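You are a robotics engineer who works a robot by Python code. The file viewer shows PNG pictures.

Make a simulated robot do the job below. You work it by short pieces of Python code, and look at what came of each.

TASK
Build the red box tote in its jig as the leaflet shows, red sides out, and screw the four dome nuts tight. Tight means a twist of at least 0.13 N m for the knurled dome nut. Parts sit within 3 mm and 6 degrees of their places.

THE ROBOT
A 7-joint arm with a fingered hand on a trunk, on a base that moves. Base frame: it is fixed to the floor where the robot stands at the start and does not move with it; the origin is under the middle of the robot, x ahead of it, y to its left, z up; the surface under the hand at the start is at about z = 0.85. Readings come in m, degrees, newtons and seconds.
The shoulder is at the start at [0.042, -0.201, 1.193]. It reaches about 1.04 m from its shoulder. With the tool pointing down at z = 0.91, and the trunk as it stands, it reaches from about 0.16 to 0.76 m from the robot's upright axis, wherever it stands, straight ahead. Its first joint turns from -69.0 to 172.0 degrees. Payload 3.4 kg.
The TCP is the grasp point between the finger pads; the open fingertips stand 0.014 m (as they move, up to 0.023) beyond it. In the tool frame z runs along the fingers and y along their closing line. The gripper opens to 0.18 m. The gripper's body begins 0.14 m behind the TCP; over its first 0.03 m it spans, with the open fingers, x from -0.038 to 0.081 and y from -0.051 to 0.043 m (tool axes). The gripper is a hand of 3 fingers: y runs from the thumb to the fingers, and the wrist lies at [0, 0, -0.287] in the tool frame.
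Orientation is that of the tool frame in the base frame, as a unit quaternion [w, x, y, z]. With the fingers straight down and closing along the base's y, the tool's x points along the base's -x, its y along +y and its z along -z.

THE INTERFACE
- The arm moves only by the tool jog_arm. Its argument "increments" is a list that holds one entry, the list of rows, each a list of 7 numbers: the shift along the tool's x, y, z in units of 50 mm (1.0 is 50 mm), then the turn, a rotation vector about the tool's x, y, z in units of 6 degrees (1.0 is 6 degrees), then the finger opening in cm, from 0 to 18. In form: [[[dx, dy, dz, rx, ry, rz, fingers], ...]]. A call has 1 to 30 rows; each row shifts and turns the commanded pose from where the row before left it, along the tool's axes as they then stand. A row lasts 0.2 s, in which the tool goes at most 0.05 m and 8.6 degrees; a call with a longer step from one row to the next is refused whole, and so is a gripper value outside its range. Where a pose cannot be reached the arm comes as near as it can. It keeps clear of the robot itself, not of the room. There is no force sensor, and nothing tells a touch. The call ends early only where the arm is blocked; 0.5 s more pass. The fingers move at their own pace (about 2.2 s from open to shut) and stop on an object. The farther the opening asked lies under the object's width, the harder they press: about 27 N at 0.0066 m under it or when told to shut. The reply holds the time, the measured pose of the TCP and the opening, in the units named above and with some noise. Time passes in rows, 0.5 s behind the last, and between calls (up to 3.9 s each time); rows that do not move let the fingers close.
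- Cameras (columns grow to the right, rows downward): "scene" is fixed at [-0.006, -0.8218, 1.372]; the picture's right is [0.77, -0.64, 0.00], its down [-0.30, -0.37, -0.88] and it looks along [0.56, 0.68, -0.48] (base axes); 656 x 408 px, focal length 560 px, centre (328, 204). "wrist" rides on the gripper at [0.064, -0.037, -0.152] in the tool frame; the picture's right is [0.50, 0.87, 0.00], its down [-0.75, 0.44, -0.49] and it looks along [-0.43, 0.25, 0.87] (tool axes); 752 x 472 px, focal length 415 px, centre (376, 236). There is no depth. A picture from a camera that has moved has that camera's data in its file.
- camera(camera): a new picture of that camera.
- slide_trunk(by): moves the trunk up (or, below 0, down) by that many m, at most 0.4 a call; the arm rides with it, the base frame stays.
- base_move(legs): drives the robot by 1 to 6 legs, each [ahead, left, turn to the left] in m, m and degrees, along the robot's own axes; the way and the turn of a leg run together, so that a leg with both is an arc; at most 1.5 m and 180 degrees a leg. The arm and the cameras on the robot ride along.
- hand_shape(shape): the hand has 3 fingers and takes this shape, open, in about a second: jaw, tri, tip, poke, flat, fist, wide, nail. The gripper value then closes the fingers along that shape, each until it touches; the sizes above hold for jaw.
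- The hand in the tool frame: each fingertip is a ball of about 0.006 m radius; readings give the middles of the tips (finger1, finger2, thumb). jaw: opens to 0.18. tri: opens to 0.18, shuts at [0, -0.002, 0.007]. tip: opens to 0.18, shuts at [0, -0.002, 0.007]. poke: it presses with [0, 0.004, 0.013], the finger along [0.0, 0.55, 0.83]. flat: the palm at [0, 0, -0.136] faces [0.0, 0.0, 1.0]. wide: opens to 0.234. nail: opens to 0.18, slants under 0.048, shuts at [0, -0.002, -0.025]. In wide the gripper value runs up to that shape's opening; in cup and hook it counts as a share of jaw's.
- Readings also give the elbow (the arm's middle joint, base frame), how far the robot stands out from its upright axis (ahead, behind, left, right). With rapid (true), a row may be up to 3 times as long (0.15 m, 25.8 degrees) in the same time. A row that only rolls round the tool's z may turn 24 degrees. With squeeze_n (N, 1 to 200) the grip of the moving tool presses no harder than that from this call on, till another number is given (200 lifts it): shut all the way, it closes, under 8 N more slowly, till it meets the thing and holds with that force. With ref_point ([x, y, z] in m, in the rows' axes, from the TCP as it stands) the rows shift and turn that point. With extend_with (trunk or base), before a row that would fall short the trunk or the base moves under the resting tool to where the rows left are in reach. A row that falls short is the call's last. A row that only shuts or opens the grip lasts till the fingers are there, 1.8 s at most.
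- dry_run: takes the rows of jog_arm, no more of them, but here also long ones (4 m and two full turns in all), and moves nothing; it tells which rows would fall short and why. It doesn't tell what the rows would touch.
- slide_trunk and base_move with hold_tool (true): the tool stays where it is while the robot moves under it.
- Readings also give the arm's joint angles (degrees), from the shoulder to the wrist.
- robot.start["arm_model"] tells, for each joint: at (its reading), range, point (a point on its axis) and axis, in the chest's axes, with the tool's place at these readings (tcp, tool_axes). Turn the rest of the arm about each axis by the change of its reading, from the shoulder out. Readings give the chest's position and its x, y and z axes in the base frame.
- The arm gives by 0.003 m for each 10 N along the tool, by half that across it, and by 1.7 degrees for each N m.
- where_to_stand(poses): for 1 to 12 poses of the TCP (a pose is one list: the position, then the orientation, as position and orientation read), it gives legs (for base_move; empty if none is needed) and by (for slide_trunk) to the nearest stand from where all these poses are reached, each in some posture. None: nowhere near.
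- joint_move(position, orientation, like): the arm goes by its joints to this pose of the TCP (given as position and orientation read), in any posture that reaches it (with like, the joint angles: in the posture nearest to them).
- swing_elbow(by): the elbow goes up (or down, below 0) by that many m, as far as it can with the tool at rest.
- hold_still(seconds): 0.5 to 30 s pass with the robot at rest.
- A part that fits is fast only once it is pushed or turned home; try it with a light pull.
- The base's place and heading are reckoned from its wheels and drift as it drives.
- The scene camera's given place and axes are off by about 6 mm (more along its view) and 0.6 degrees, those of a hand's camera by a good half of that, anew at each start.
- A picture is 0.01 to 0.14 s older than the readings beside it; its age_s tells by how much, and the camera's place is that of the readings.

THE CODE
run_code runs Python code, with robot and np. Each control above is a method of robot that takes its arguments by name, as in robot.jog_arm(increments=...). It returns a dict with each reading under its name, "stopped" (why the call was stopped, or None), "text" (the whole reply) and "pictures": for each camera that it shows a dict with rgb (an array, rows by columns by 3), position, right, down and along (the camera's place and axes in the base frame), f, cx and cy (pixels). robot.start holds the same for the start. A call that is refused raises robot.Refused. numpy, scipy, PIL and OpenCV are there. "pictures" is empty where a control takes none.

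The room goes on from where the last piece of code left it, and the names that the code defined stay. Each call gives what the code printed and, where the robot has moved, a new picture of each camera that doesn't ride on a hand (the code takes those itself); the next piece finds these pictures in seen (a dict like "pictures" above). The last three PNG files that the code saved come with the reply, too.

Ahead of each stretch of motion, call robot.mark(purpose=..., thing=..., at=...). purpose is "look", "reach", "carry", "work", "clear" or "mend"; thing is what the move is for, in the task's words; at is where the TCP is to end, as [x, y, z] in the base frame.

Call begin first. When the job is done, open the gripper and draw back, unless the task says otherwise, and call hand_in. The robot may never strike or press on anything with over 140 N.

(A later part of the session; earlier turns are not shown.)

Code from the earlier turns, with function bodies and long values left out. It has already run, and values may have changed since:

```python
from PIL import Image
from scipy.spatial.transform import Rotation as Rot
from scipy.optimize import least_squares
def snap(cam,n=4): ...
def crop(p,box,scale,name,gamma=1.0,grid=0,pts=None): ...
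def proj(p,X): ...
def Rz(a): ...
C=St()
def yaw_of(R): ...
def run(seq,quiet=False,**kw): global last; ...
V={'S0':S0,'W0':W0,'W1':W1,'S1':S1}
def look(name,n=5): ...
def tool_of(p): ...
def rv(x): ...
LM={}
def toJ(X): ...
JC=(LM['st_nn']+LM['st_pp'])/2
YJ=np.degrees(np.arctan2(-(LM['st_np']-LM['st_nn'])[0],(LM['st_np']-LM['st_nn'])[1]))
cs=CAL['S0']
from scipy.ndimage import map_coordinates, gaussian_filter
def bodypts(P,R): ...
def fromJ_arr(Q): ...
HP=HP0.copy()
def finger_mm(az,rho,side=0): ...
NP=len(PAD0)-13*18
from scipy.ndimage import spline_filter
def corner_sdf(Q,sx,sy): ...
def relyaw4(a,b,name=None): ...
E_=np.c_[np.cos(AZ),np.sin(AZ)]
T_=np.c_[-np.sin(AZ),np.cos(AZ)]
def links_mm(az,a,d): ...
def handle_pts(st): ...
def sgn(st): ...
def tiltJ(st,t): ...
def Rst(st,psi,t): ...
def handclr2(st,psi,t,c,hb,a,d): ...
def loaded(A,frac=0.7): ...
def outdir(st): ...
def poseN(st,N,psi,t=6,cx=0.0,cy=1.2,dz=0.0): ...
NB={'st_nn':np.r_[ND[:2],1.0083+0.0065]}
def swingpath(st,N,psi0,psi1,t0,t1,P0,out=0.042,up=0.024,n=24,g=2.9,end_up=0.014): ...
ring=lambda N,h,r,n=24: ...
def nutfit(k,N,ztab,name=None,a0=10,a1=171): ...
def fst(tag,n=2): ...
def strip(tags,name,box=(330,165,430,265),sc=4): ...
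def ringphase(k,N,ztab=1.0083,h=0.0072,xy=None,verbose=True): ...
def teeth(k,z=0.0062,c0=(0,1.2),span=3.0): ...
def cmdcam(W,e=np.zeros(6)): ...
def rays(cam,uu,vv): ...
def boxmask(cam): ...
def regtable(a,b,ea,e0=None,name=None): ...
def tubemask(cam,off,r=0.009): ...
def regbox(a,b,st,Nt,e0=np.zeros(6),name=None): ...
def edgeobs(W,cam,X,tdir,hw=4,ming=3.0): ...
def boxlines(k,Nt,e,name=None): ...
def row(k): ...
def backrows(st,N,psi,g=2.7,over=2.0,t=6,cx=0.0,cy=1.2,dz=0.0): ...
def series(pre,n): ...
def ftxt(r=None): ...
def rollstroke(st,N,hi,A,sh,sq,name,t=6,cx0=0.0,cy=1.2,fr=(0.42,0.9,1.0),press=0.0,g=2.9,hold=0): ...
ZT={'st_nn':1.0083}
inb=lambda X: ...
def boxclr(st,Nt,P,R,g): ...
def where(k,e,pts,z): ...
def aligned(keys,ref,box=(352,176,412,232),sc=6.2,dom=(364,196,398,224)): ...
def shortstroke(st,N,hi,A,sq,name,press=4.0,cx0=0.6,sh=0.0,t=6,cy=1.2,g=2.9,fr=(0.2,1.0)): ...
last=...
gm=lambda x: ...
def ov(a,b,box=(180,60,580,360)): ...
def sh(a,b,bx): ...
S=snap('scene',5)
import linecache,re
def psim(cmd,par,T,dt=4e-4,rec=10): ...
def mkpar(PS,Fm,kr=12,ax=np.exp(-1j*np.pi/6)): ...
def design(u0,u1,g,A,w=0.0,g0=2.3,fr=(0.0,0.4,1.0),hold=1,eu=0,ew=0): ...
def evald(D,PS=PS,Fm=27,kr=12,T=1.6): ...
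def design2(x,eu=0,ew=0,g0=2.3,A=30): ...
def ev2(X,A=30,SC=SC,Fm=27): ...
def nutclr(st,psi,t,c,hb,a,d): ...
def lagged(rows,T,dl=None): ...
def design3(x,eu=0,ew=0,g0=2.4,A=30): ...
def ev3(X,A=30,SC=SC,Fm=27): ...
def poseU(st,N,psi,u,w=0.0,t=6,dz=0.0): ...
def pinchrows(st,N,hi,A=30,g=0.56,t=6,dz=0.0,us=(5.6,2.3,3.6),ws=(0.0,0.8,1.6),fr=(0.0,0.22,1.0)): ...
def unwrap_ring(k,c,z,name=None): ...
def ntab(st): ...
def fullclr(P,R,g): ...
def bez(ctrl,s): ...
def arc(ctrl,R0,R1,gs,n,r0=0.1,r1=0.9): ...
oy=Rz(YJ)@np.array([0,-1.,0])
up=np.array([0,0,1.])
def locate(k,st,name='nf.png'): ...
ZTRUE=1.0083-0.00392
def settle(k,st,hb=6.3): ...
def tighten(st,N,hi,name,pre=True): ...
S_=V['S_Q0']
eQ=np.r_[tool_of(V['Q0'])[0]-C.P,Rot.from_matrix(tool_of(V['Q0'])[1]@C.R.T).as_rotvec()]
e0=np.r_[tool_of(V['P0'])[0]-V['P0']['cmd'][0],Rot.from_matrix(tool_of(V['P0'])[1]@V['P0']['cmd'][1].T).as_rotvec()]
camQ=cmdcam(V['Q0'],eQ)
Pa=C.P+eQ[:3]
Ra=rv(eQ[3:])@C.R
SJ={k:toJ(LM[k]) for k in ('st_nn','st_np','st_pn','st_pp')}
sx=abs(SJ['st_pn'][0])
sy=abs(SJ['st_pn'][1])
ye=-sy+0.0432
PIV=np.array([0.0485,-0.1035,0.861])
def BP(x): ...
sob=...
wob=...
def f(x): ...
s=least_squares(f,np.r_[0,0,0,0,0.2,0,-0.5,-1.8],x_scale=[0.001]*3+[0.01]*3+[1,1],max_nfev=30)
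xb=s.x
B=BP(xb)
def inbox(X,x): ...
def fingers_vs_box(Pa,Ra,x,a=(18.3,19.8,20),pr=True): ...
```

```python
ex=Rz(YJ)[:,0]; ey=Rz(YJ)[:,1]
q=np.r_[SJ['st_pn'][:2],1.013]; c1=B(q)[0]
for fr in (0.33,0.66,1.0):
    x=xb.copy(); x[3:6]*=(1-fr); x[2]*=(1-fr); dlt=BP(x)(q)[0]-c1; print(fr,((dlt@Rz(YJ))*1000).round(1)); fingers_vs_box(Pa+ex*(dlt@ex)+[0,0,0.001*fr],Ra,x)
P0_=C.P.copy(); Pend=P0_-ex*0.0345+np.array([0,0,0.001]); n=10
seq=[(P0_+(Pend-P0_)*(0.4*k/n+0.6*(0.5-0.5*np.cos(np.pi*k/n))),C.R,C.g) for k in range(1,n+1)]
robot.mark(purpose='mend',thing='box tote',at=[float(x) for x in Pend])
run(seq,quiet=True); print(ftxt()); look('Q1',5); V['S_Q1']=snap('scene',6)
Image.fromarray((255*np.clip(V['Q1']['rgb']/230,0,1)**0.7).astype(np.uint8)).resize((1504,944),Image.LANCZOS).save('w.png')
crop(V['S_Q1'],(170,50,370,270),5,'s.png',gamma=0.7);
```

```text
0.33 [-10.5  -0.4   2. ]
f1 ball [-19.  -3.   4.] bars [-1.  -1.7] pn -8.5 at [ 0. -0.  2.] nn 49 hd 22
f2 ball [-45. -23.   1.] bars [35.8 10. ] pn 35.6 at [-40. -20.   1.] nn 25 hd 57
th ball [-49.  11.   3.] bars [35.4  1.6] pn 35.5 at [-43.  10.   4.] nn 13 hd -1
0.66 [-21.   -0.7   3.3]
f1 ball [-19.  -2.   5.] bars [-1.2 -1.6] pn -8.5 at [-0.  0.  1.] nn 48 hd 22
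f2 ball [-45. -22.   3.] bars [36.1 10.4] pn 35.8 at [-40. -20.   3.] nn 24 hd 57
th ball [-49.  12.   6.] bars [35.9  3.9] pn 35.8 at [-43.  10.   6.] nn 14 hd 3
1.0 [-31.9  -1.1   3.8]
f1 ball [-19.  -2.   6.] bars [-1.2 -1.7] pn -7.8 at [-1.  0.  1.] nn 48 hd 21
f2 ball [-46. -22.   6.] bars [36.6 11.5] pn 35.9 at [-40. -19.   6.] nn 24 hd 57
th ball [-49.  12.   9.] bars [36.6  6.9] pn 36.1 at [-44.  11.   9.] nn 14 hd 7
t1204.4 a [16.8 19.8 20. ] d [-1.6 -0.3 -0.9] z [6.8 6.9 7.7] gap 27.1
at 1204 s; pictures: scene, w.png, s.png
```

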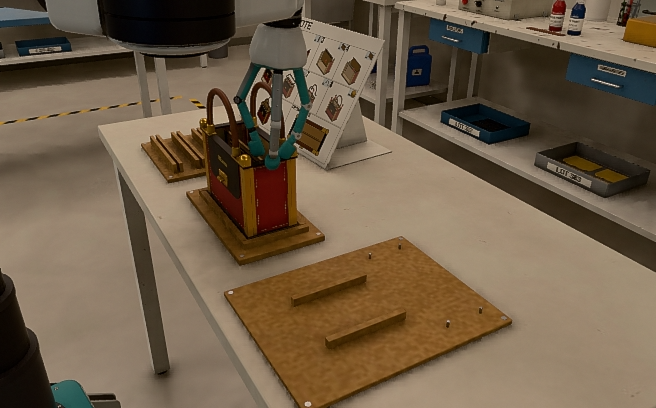

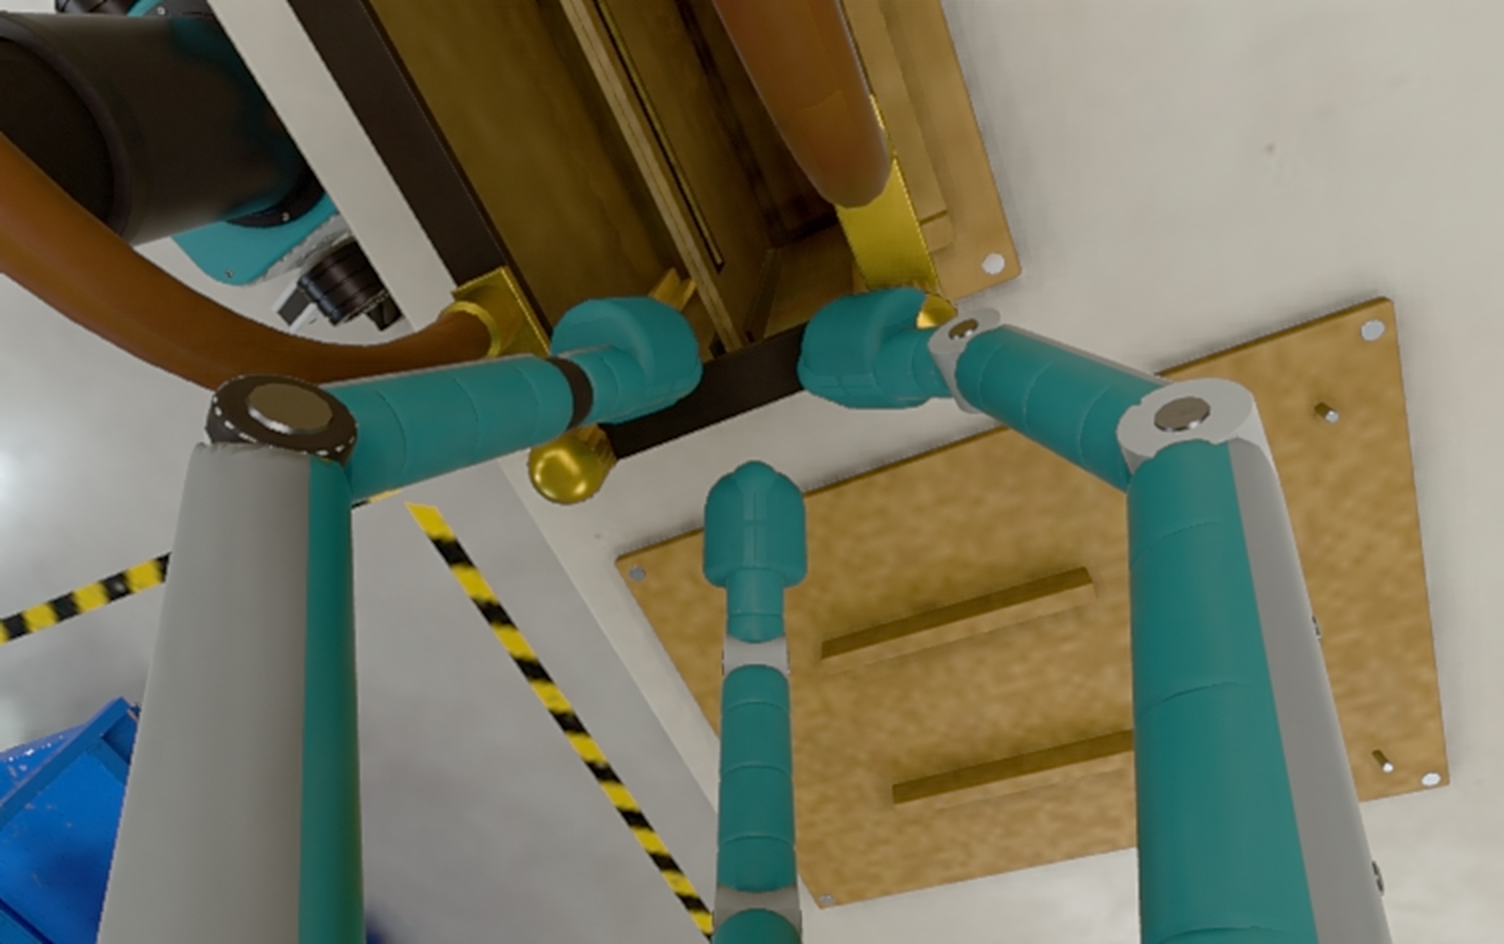

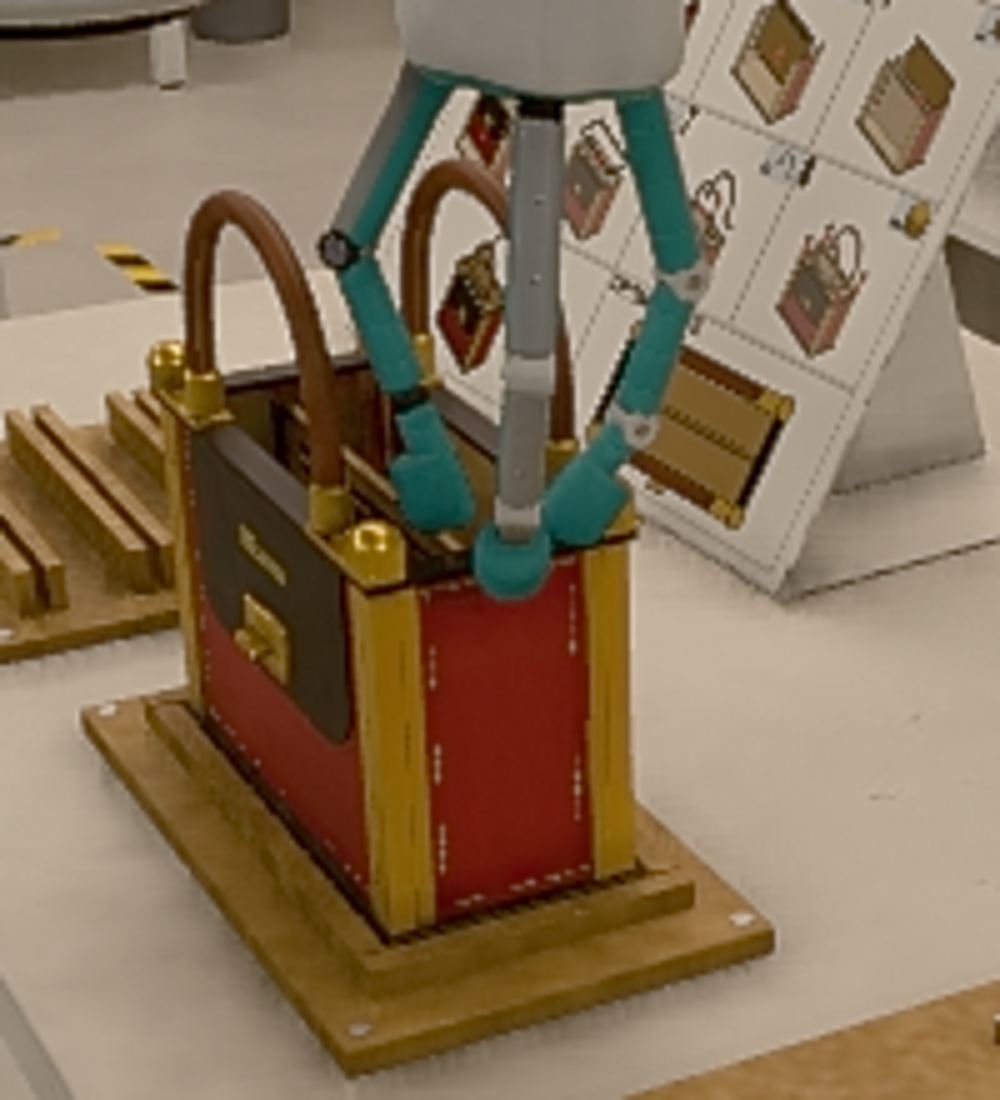

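```python
a=crop(S,(195,105,315,265),6,'t.png',gamma=0.7,grid=10); b_=crop(V['S_Q1'],(195,105,315,265),6,'t.png',gamma=0.7,grid=10)
Image.fromarray(np.hstack([a,b_])).save('a.png')
crop(V['Q1'],(190,20,520,290),4.5,'c.png',gamma=0.6,grid=20)
def shift(A,Bq,box):
    x0,y0,x1,y1=box; ga=gaussian_filter(A['rgb'].mean(2),0.6); gb=spline_filter(gaussian_filter(Bq['rgb'].mean(2),0.6)); vv,uu=np.mgrid[y0:y1,x0:x1]
    s=least_squares(lambda d:(map_coordinates(gb,[vv+d[1],uu+d[0]],order=3,prefilter=False)*(1+d[2])-ga[vv,uu]).ravel()/4,np.zeros(3)+0.01,loss='soft_l1',max_nfev=20); return s.x[:2].round(2)
for nm,bx in (('np nut',(198,116,209,134)),('clasp',(214,165,232,188)),('nn post low',(243,205,262,232)),('pn post',(284,185,297,218)),('jig',(232,248,252,266)),('np post',(204,160,214,186))): print(nm,shift(S,V['S_Q1'],bx))
```

```text
np nut [-0.63  0.89]
clasp [-0.62 -0.38]
nn post low [-0.64  0.83]
pn post [-0.86 -0.45]
jig [0.05 0.09]
np post [-0.83 -0.24]
at 1204 s; pictures: t.png, a.png, c.png
```

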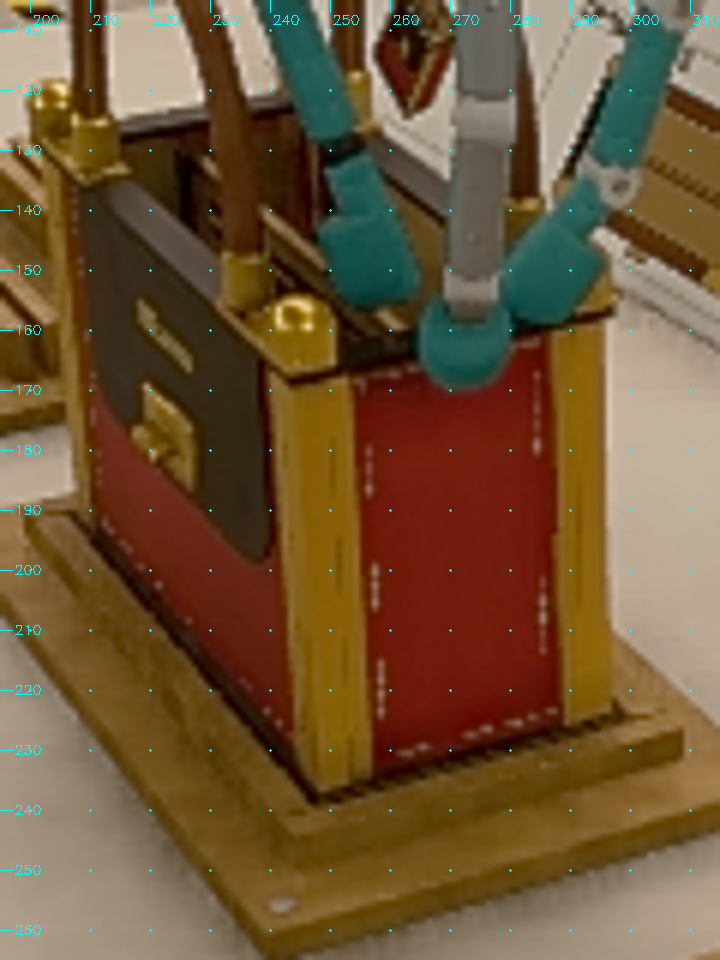

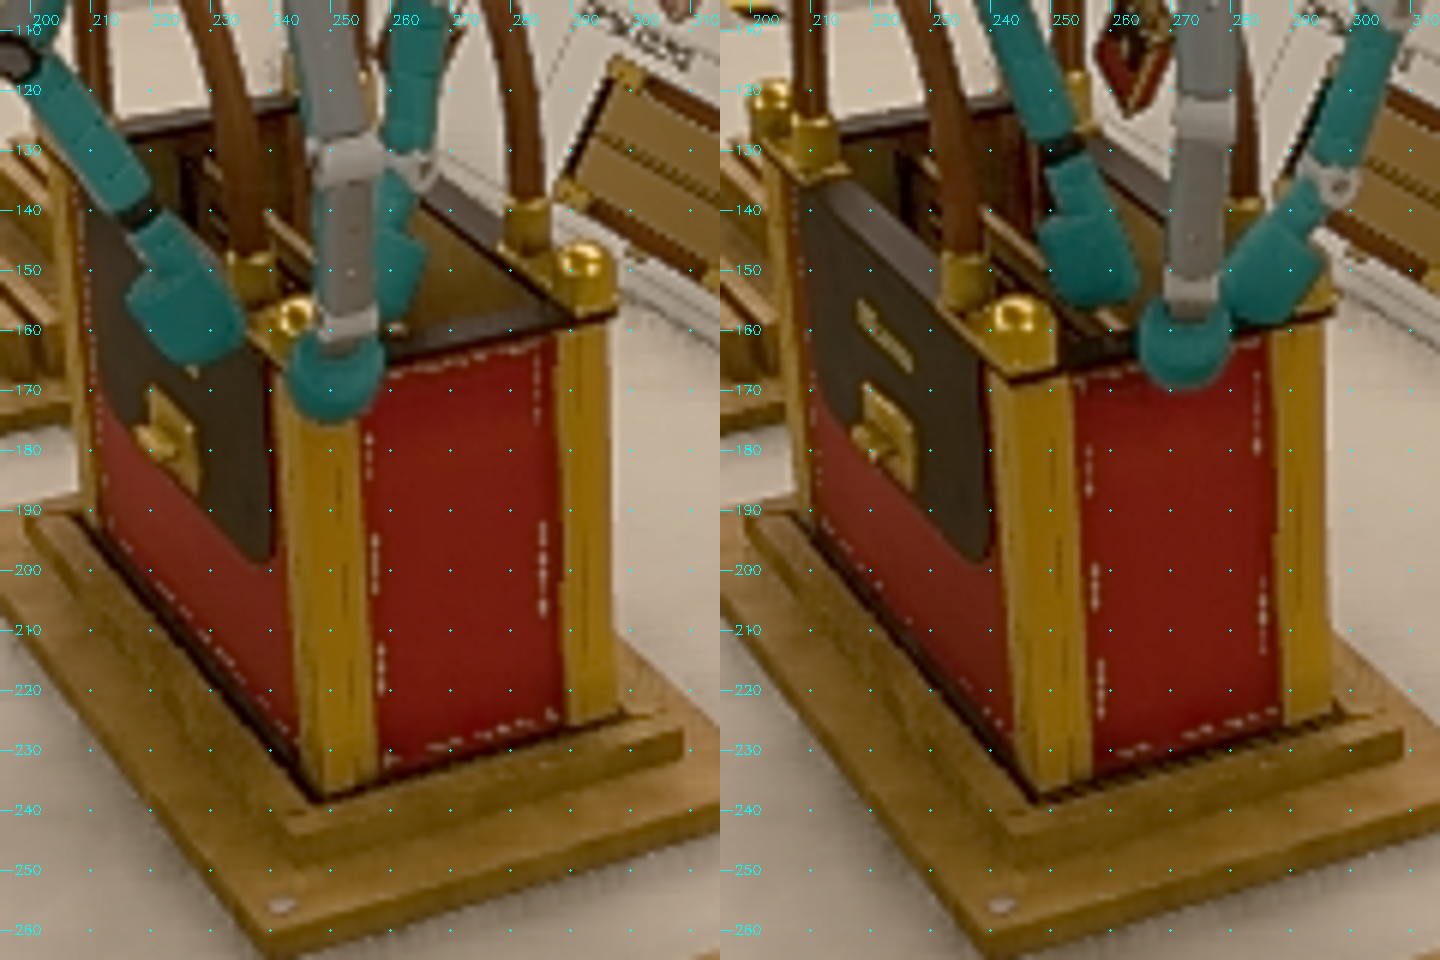

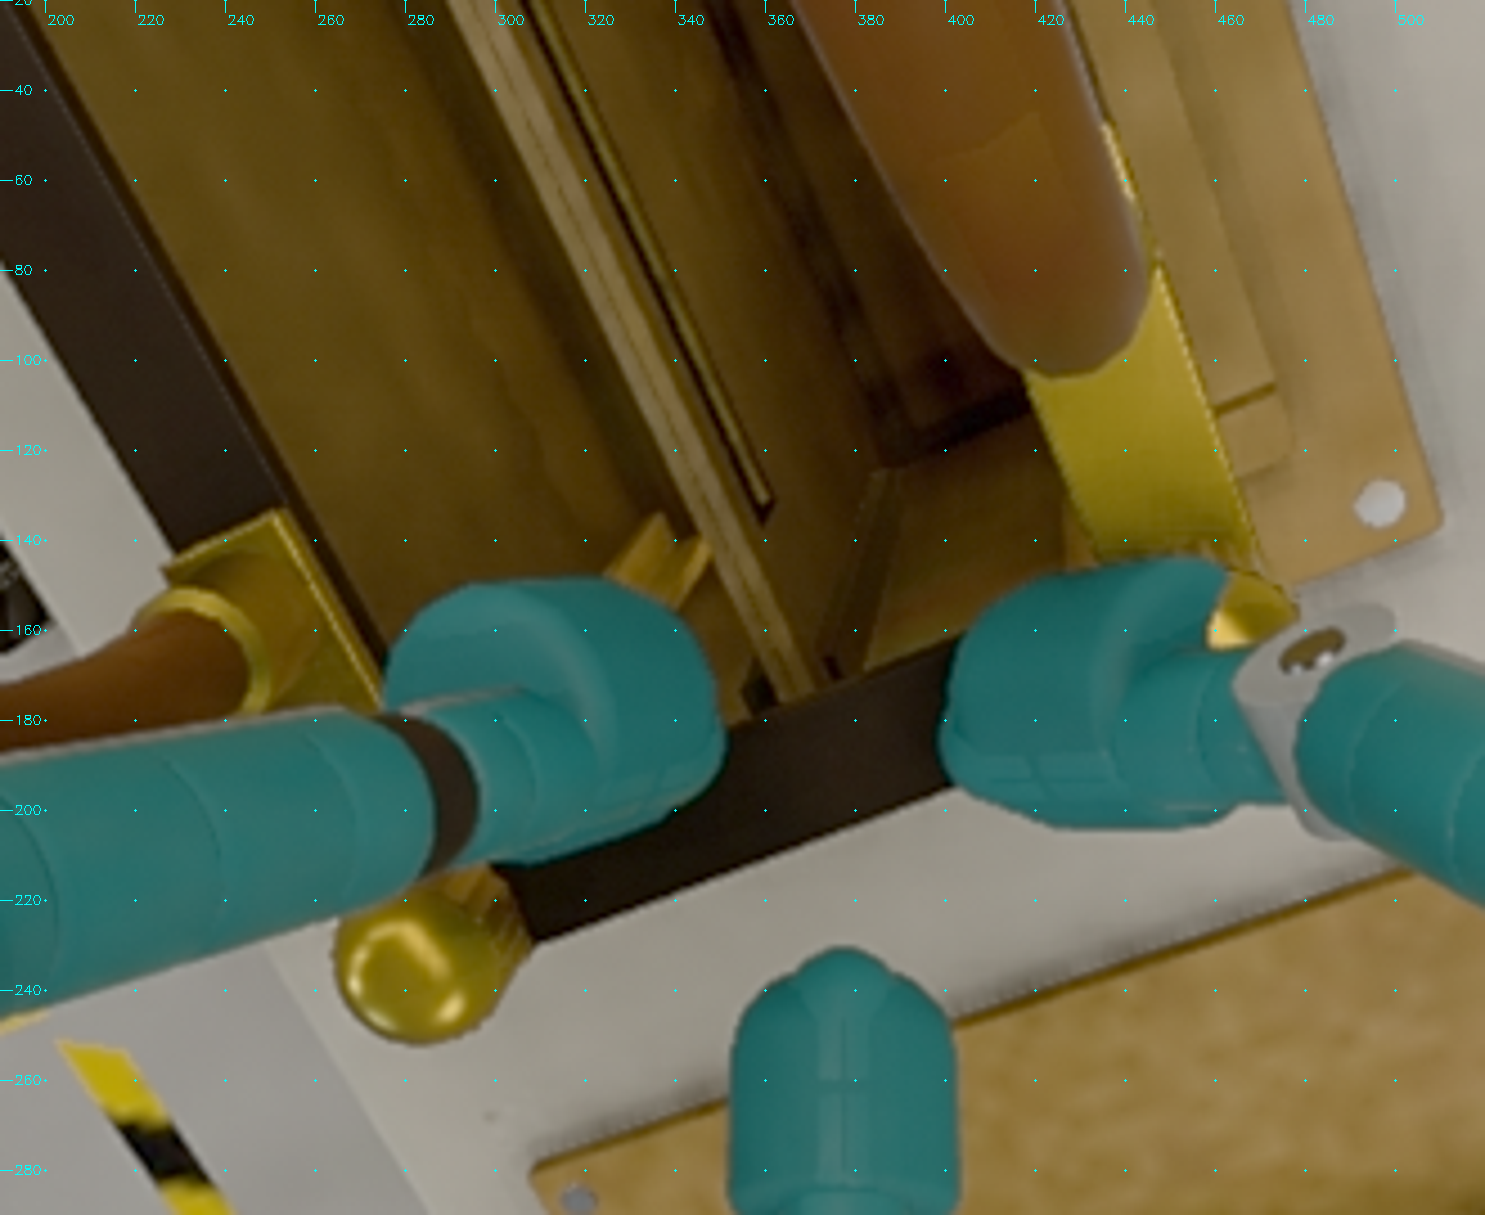

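```python
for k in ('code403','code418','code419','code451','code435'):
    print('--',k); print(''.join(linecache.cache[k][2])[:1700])
Image.fromarray(np.vstack([np.hstack([crop(V[k],(325,150,435,260),3.6,'t.png',gamma=0.7) for k in ks]) for ks in (('I0','Ig0','Ig2','Ig5','Ir'),('K1','L0','L1','L2','Lr'),('G0','G1','G2','G3','G4'))])).save('t.png')
```

```text
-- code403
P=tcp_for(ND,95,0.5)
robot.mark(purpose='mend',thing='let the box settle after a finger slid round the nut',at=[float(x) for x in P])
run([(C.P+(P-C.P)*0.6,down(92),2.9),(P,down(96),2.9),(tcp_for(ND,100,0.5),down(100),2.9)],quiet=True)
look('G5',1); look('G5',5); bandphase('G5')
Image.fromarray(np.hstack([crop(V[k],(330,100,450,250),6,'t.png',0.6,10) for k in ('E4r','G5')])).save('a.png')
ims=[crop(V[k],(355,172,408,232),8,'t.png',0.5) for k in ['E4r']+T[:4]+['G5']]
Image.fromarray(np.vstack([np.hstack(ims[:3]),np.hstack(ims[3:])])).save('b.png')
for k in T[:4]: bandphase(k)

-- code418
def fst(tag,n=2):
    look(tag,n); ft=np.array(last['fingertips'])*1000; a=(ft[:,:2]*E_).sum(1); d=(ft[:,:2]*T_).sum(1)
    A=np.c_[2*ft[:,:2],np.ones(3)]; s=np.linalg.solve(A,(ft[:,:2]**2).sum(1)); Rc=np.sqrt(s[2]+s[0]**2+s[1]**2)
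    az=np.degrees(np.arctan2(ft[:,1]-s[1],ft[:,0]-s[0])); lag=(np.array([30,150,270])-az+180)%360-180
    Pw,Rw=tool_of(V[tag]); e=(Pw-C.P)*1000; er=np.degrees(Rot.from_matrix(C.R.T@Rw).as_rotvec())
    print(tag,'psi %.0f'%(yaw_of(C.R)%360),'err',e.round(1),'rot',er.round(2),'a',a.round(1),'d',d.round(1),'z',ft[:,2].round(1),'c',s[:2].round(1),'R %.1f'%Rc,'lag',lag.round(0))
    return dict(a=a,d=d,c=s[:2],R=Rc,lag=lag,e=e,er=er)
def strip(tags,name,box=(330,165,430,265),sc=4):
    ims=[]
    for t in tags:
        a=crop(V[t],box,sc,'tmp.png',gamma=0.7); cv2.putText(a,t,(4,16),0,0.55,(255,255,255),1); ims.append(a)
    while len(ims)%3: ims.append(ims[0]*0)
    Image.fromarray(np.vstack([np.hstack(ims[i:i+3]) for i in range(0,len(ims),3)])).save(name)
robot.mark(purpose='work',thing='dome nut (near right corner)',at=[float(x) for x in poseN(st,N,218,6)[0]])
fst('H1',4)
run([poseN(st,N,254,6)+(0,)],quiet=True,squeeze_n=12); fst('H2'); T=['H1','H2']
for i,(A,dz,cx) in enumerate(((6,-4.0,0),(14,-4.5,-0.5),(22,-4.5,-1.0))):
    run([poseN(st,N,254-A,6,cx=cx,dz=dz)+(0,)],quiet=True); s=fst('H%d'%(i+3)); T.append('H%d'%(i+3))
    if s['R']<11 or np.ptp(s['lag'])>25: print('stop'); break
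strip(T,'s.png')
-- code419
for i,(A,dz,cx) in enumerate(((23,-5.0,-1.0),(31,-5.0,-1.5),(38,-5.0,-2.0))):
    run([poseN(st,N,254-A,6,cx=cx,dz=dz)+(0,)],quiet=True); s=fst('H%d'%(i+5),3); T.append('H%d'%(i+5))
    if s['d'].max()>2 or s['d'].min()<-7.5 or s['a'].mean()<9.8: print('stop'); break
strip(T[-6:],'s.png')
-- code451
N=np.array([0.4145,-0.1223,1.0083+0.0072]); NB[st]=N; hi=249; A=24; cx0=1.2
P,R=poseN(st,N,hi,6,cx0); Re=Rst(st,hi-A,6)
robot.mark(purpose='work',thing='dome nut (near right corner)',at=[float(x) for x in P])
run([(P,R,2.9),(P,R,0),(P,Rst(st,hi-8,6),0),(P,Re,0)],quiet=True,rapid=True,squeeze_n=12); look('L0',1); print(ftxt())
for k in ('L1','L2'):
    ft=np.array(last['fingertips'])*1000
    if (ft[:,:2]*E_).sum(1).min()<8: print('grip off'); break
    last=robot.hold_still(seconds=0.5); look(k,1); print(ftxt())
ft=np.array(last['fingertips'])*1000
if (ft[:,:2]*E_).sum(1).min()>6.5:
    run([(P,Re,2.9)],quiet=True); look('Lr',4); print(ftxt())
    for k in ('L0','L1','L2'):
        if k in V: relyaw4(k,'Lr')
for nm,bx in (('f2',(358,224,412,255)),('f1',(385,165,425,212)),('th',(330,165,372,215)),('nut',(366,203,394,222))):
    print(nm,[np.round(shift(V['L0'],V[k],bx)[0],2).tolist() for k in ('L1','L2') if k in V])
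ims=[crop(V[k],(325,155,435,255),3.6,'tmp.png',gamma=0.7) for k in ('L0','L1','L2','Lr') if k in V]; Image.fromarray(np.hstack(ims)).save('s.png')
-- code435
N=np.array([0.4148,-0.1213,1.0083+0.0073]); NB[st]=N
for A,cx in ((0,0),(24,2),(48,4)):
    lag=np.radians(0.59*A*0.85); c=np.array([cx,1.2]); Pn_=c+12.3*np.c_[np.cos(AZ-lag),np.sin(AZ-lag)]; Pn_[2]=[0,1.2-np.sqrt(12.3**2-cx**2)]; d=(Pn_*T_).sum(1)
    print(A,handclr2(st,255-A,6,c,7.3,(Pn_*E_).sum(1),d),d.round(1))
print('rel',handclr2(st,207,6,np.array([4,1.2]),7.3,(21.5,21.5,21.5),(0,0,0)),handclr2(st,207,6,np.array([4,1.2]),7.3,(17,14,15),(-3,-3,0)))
at 1204 s; pictures: t.png
```

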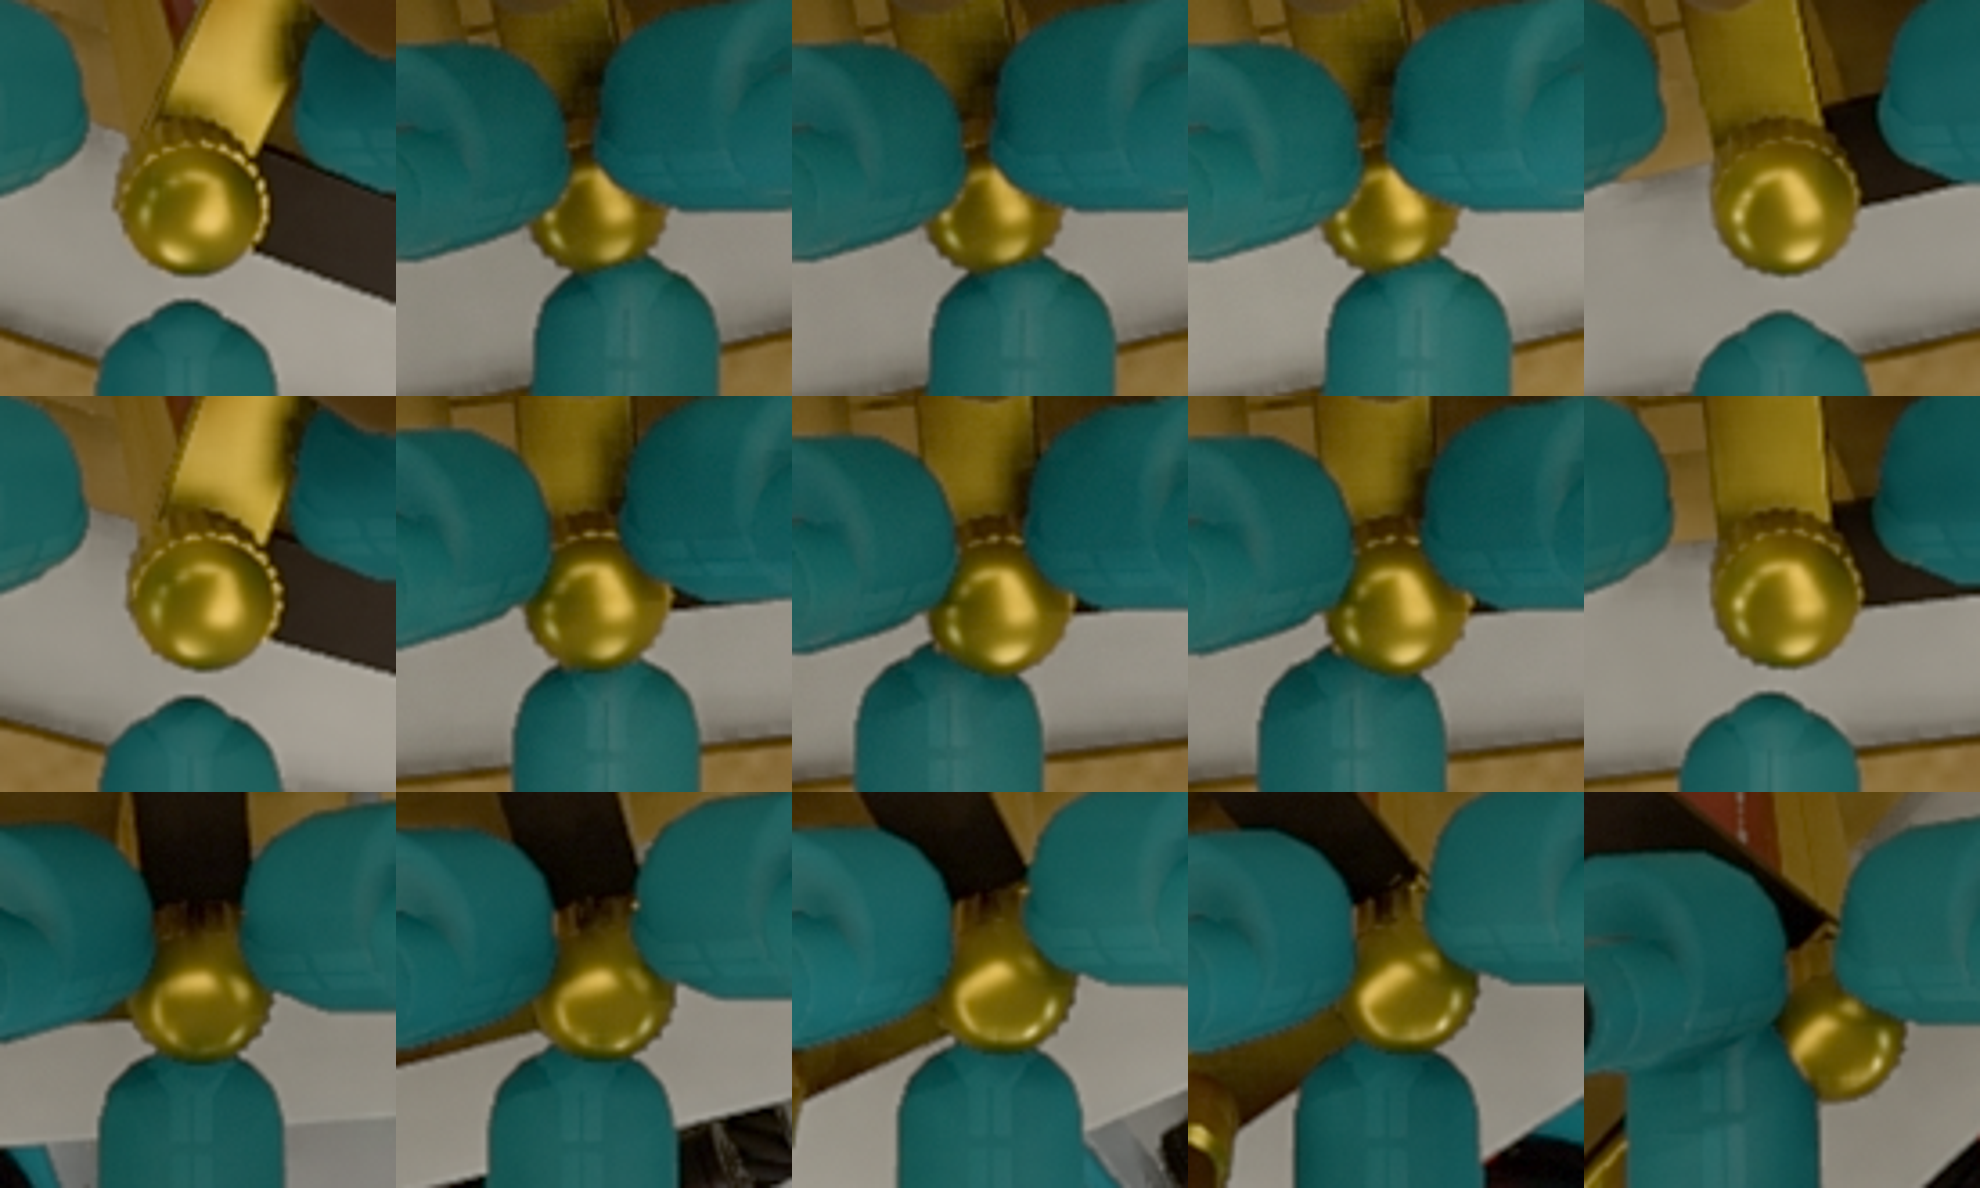

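```python
for k in ('Ig0','Ig1','Ig2','Ig3','Ig5'): relyaw4(k,'Ir')
relyaw4('Jg','Jr')
for k in ('L0','L1','L2'): relyaw4(k,'Lr')
relyaw4('Mg','Mr',name='a.png')
for k,r in (('Ig0','Ir'),('Jg','Jr'),('L0','Lr'),('Mg','Mr'),('Pg0','Pr'),('Pg2','Pr')):
    P0,R0=tool_of(V[k]); P1,R1=tool_of(V[r]); print(k,'readings: dP',((P1-P0)*1000).round(2),'drot',np.degrees(Rot.from_matrix(R1@R0.T).as_rotvec()).round(2),V[k]['read']['joint angles'],V[r]['read']['joint angles'])
print(V['Mr']['reply'], [k for k in robot.camera(camera='wrist')['pictures']['wrist'].keys()])
```

```text
Ig0 Ir 7000 839 dP [-0.19 -0.68 -1.78] drot [-0.025 -0.019 -0.148] mad 0.39 -> raw 0.09, corrected 0.06 Nm
Ig1 Ir 7000 965 dP [-0.18 -0.67 -1.79] drot [-0.029 -0.019 -0.151] mad 0.42 -> raw 0.09, corrected 0.06 Nm
Ig2 Ir 7000 1039 dP [-0.2  -0.68 -1.78] drot [-0.026 -0.019 -0.15 ] mad 0.37 -> raw 0.09, corrected 0.06 Nm
Ig3 Ir 7000 1009 dP [-0.19 -0.68 -1.8 ] drot [-0.028 -0.019 -0.151] mad 0.4 -> raw 0.09, corrected 0.06 Nm
Ig5 Ir 7000 842 dP [-0.19 -0.67 -1.79] drot [-0.029 -0.02  -0.151] mad 0.44 -> raw 0.09, corrected 0.06 Nm
Jg Jr 7000 1333 dP [-1.85  0.78  4.61] drot [ 0.099 -0.422 -0.047] mad 0.44 -> raw 0.03, corrected 0.06 Nm
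L0 Lr 7000 546 dP [-0.35 -0.19 -0.08] drot [ 0.083 -0.031 -0.327] mad 0.48 -> raw 0.19, corrected 0.19 Nm
L1 Lr 7000 550 dP [ 0.28 -1.01 -0.5 ] drot [-0.041 -0.032 -0.099] mad 0.43 -> raw 0.06, corrected 0.02 Nm
L2 Lr 7000 559 dP [ 0.23 -1.05 -0.27] drot [-0.021 -0.061 -0.108] mad 0.49 -> raw 0.06, corrected 0.02 Nm
Mg Mr 7000 590 dP [0.62 0.67 0.42] drot [-0.054 -0.022 -0.533] mad 0.45 -> raw 0.31, corrected 0.34 Nm
Ig0 readings: dP [-0.17 -0.3  -1.64] drot [0.05 0.04 0.14] [96.4, 78.4, -96.3, 121.1, -90.5, 83.1, -85.6] [96.3, 78.5, -96.4, 121.1, -90.6, 82.9, -85.7]
Jg readings: dP [-3.41  1.25  4.78] drot [ 0.18 -0.36  0.19] [94.9, 79.0, -96.0, 121.7, -91.2, 82.4, -76.5] [95.1, 79.3, -95.7, 121.9, -91.0, 82.5, -76.8]
L0 readings: dP [-1.25  0.07 -1.81] drot [ 0.1  -0.05  0.09] [89.6, 79.0, -90.0, 120.9, -91.5, 83.3, -93.3] [89.6, 79.1, -90.0, 121.0, -91.6, 83.2, -93.3]
Mg readings: dP [ 0.19 -0.06  0.53] drot [-0.03 -0.03 -0.17] [89.3, 79.4, -90.1, 121.2, -92.1, 83.2, -93.7] [89.4, 79.4, -90.0, 121.1, -92.1, 83.2, -93.5]
Pg0 readings: dP [-0.58 -0.69 -1.7 ] drot [0.28 0.27 0.05] [90.8, 67.3, -92.5, 98.3, -84.7, 88.0, -85.5] [90.6, 67.4, -92.5, 98.0, -84.5, 88.0, -85.9]
Pg2 readings: dP [-1.05 -0.68 -1.48] drot [0.25 0.26 0.06] [90.8, 67.3, -92.5, 98.3, -84.7, 88.0, -85.5] [90.6, 67.4, -92.5, 98.0, -84.5, 88.0, -85.9]
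{'stopped': None, 'taken': ''} ['position', 'right', 'down', 'along', 'f', 'cx', 'cy', 'age_s', 'rgb']
at 1204 s; pictures: a.png
```

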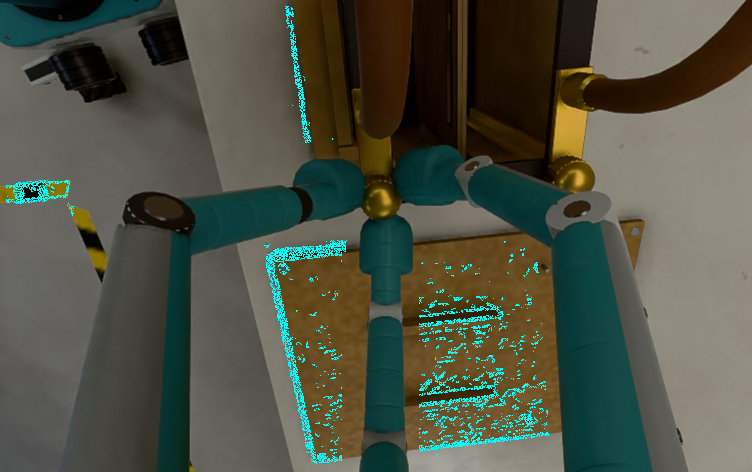

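```python
def capclr(P,R,g,ez=0.0):
    """ball and link clearances in mm: frame, nuts, handles, body"""
    P=P+[0,0,ez]; a=6.5+5*g; Q=[]; rad=[]
    for az in (30,150,-90):
        e=np.array([np.cos(np.radians(az)),np.sin(np.radians(az)),0]); b0=e*a+[0,0,7]; b1=e*(a+12)+[0,0,-7.5]
        for f in np.linspace(0,1,6): Q.append(b0+(b1-b0)*f); rad.append(6.0 if f==0 else 7.0)
        L=links_mm(az,a,0); Q+=list(L); rad+=[7.5]*len(L)
    Q=P+np.array(Q)@R.T/1000; rad=np.array(rad); fr=[];nu=[]
    for s_ in ('st_nn','st_np','st_pn','st_pp'):
        q=(Q-np.r_[LM[s_][:2]+BOFF,ZTRUE])@Rz(YJ)*1000; sx_,sy_=sgn(s_); r=np.hypot(q[:,0],q[:,1]); nu.append((np.where(q[:,2]<8,r-8.8,np.hypot(r,q[:,2]-6.5)-8.8)-rad).min())
        q=q*[sx_,sy_,1]
        def box(lo,hi):
            d=np.maximum(np.array(lo)-q,q-np.array(hi)); return (np.linalg.norm(np.maximum(d,0),axis=1)+np.minimum(d.max(1),0)-rad).min()
        fr.append(min(box((-6.5,-6.5,-2.5),(6.5,45,0)),box((-7,-7,-140),(90,6.8,-2.5)),box((-7,-7,-140),(6.8,100,-2.5)),box((-7,29,0),(7,43,14))))
    H=HP+np.r_[BOFF,0]; hd=(np.sqrt(((Q[:,None]-H[None])**2).sum(2)).min(1)*1000-rad).min()-5.3
    Bd=bodypts(P,R); hb=np.sqrt(((Bd[:,None]-H[None])**2).sum(2).min())*1000-5.3
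    return np.array([min(fr),min(nu),hd,hb]).round(1)
BOFF=np.array([-0.0007,0.001])
eQ1=tool_of(V['Q1'])[0]-C.P; print((eQ1*1000).round(1),capclr(C.P+eQ1,C.R,C.g))
st='st_pn'; ZT[st]=1.0060; NB[st]=np.r_[NB[st][:2]+np.array([-0.0008,0.0003]),ZT[st]+0.0057]; N=NB[st]
Pe,Re=poseN(st,N,242,0,1.5,-0.3)
ctrl=[C.P,C.P-ex*0.004+oy*0.012+up*0.016,C.P+ex*0.012+oy*0.026+up*0.026,Pe+oy*0.016+up*0.024,Pe+oy*0.002+up*0.014,Pe]
for P,R,g in arc(ctrl,C.R,Re,3.0,16): print(P.round(3),round(yaw_of(R)%360),capclr(P+np.array([0.001,0.0007,-0.0017]),R,g))
for psi in (242,230,218): print(psi,capclr(poseN(st,N,psi,0,1.5,-0.3)[0]+np.array([0.001,0.0007,-0.0017]),Rst(st,psi,0),1.25))
```

```text
[ 0.   1.1 -0.9] [ 2.9 -2.6  5.6 66.1]
[ 0.457 -0.136  1.022] 206 [ 4.2 -3.2  5.9 67.8]
[ 0.457 -0.138  1.025] 207 [ 7.3 -0.7  6.9 70.9]
[ 0.457 -0.142  1.029] 208 [10.8  1.9  8.9 74.2]
[ 0.458 -0.145  1.032] 211 [13.5  4.1 12.4 77.8]
[ 0.461 -0.148  1.036] 214 [16.1  6.  17.  81. ]
[ 0.465 -0.151  1.038] 217 [18.5  6.9 21.7 83.4]
[ 0.471 -0.152  1.039] 220 [20.   7.1 26.  84.5]
[ 0.476 -0.152  1.04 ] 224 [20.1  6.7 29.1 84.1]
[ 0.482 -0.151  1.039] 228 [19.1  6.2 29.4 82.5]
[ 0.486 -0.149  1.036] 231 [17.6  5.6 26.5 80. ]
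[ 0.489 -0.146  1.033] 234 [15.5  5.2 23.5 77. ]
[ 0.492 -0.144  1.03 ] 237 [13.   5.  20.7 74. ]
[ 0.493 -0.142  1.026] 240 [10.1  5.  18.3 69.3]
[ 0.493 -0.14   1.023] 241 [ 6.8  5.2 16.5 65.3]
[ 0.494 -0.139  1.021] 242 [ 4.1  5.4 15.6 62.4]
[ 0.494 -0.139  1.019] 242 [ 2.1  5.6 15.4 60.4]
242 [ 0.1 -3.1 14.8 60.4]
230 [ 0.7 -3.2 19.8 59.8]
218 [ 1.  -3.4 15.9 60.5]
at 1204 s; pictures: none, as the robot has not moved
```

```python
ctrl=[C.P,C.P-ex*0.012+oy*0.010+up*0.014,C.P+ex*0.012+oy*0.026+up*0.026,Pe+oy*0.016+up*0.024,Pe+oy*0.002+up*0.014,Pe]
seq=arc(ctrl,C.R,Re,C.g,11); seq=[(P,R,2.7 if i<5 else 3.0) for i,(P,R,g) in enumerate(seq)]
print([capclr(P+np.array([0.001,0.0007,-0.0012]),R,g)[:3].tolist() for P,R,g in seq[:5]])
robot.mark(purpose='mend',thing='dome nut',at=[float(x) for x in Pe])
run(seq,quiet=True); look('R0',4); print(ftxt(),((tool_of(V['R0'])[0]-C.P)*1000).round(1))
N=settle('R0',st,hb=5.7)
crop(V['R0'],(280,110,480,270),5,'w.png',gamma=0.7);
```

```text
[[5.7, 0.1, 6.0], [10.4, 4.4, 7.4], [15.7, 7.2, 12.7], [18.4, 8.2, 20.1], [20.3, 7.4, 26.9]]
t1207.0 a [22.1 21.6 21.2] d [-0.6  0.1  0.4] z [7.7 6.4 7.4] gap 30.4 [ 1.3  1.4 -1.6]
R0 xy [ 0.4938 -0.1372] shift mm [-0.27  0.31] tool [ 1.65 -0.68  6.2 ] dr 0.66 n 33 mad 0.42
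u,w 1.77 0.23
R0 psi 242 c [-0.5  -0.38] world phase 7.3 score 7.04 amp 2.06 vis 1.00 | alt [ 3.96  1.75 -1.88  7.89]
ZT 1.006 N [ 0.4938 -0.1372  1.0117]
at 1207 s; pictures: scene, nf.png, w.png
```

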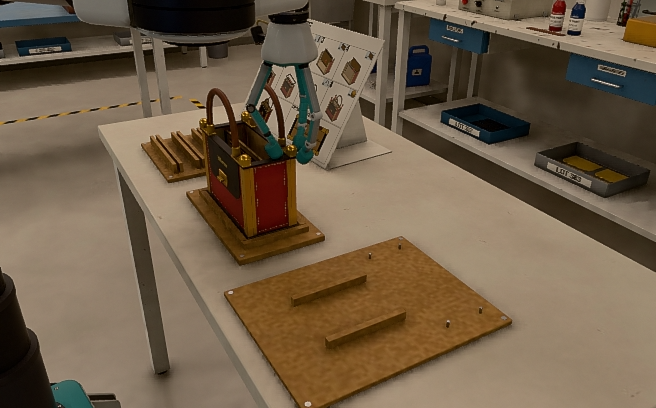

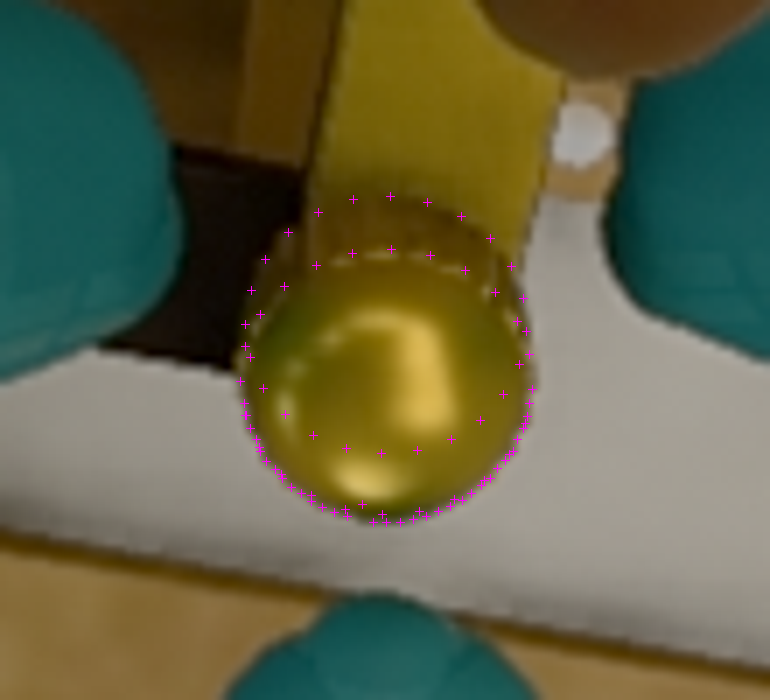

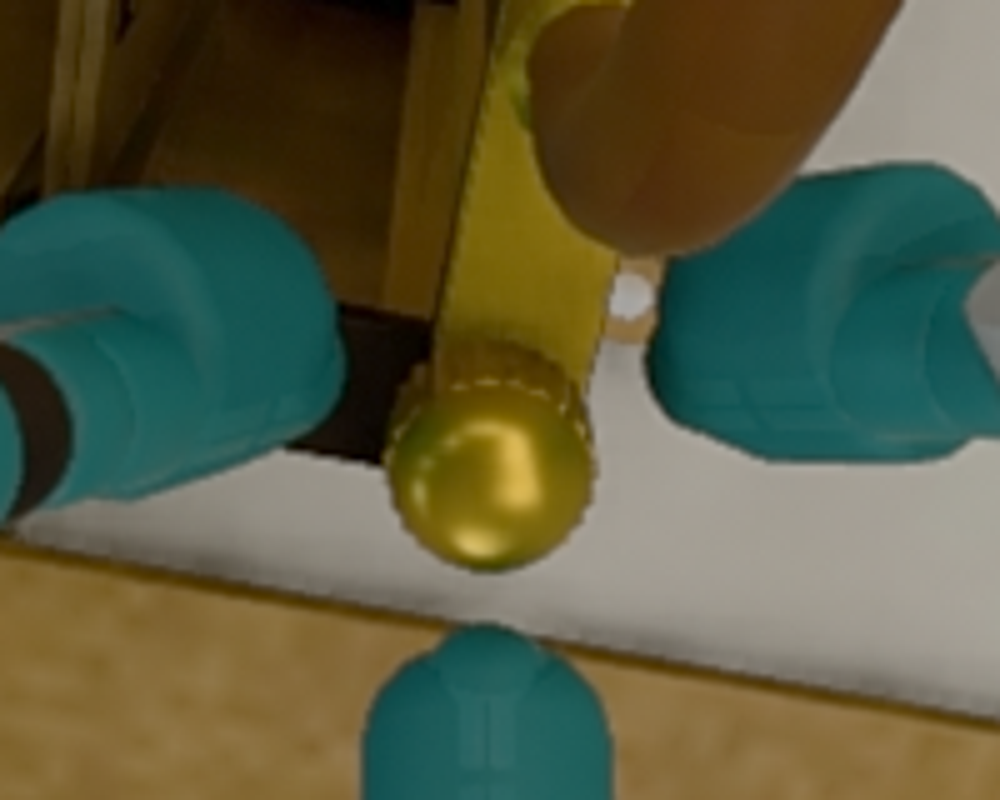

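```python
def gripok():
    ft=np.array(last['fingertips'])*1000; A=np.c_[2*ft[:,:2],np.ones(3)]; s=np.linalg.solve(A,(ft[:,:2]**2).sum(1)); Rc=np.sqrt(s[2]+s[0]**2+s[1]**2)
    print('circle',s[:2].round(1),'R %.1f'%Rc); return (ft[:,:2]*E_).sum(1).min()>6.5 and np.abs((ft[:,:2]*T_).sum(1)).max()<7 and 10<Rc<14.5
def twist(st,N,hi,sq,name,A=24,c0=(1.5,-0.3),c1=(1.5,-0.3),fr=(0.33,1.0),t=0):
    c0=np.array(c0); c1=np.array(c1); P,R=poseN(st,N,hi,t,*c0); seq=[]
    if np.linalg.norm(P-C.P)>7e-4 or abs((yaw_of(C.R)-hi+180)%360-180)>0.5: seq.append((P,R,C.g))
    else: P,R=C.P,C.R
    seq+=[(P,R,0)]+[poseN(st,N,hi-A*f,t,*(c0+(c1-c0)*f))+(0,) for f in fr]
    robot.mark(purpose='work',thing='dome nut',at=[float(x) for x in seq[-1][0]])
    run(seq,quiet=True,rapid=True,squeeze_n=sq); look(name+'g',1); print(ftxt()); ok=gripok()
    if ok:
        run([(C.P,C.R,3.0)],quiet=True); look(name+'r',4); print(ftxt()); relyaw4(name+'g',name+'r')
    else: print('grip is off: not opening'); look(name+'r',2)
    Image.fromarray(np.hstack([crop(V[k],(300,130,460,270),4,'w.png',gamma=0.7) for k in(name+'g',name+'r')])).save('w.png'); return ok
ok=twist(st,N,242,15,'R1')
```

```text
t1208.8 a [-4.4  1.7  2.2] d [ 9.7  3.6 -0.3] z [3.  5.1 3.7] gap 3.7
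circle [-2.   4.5] R 6.9
grip is off: not opening
at 1209 s; pictures: scene, w.png
```

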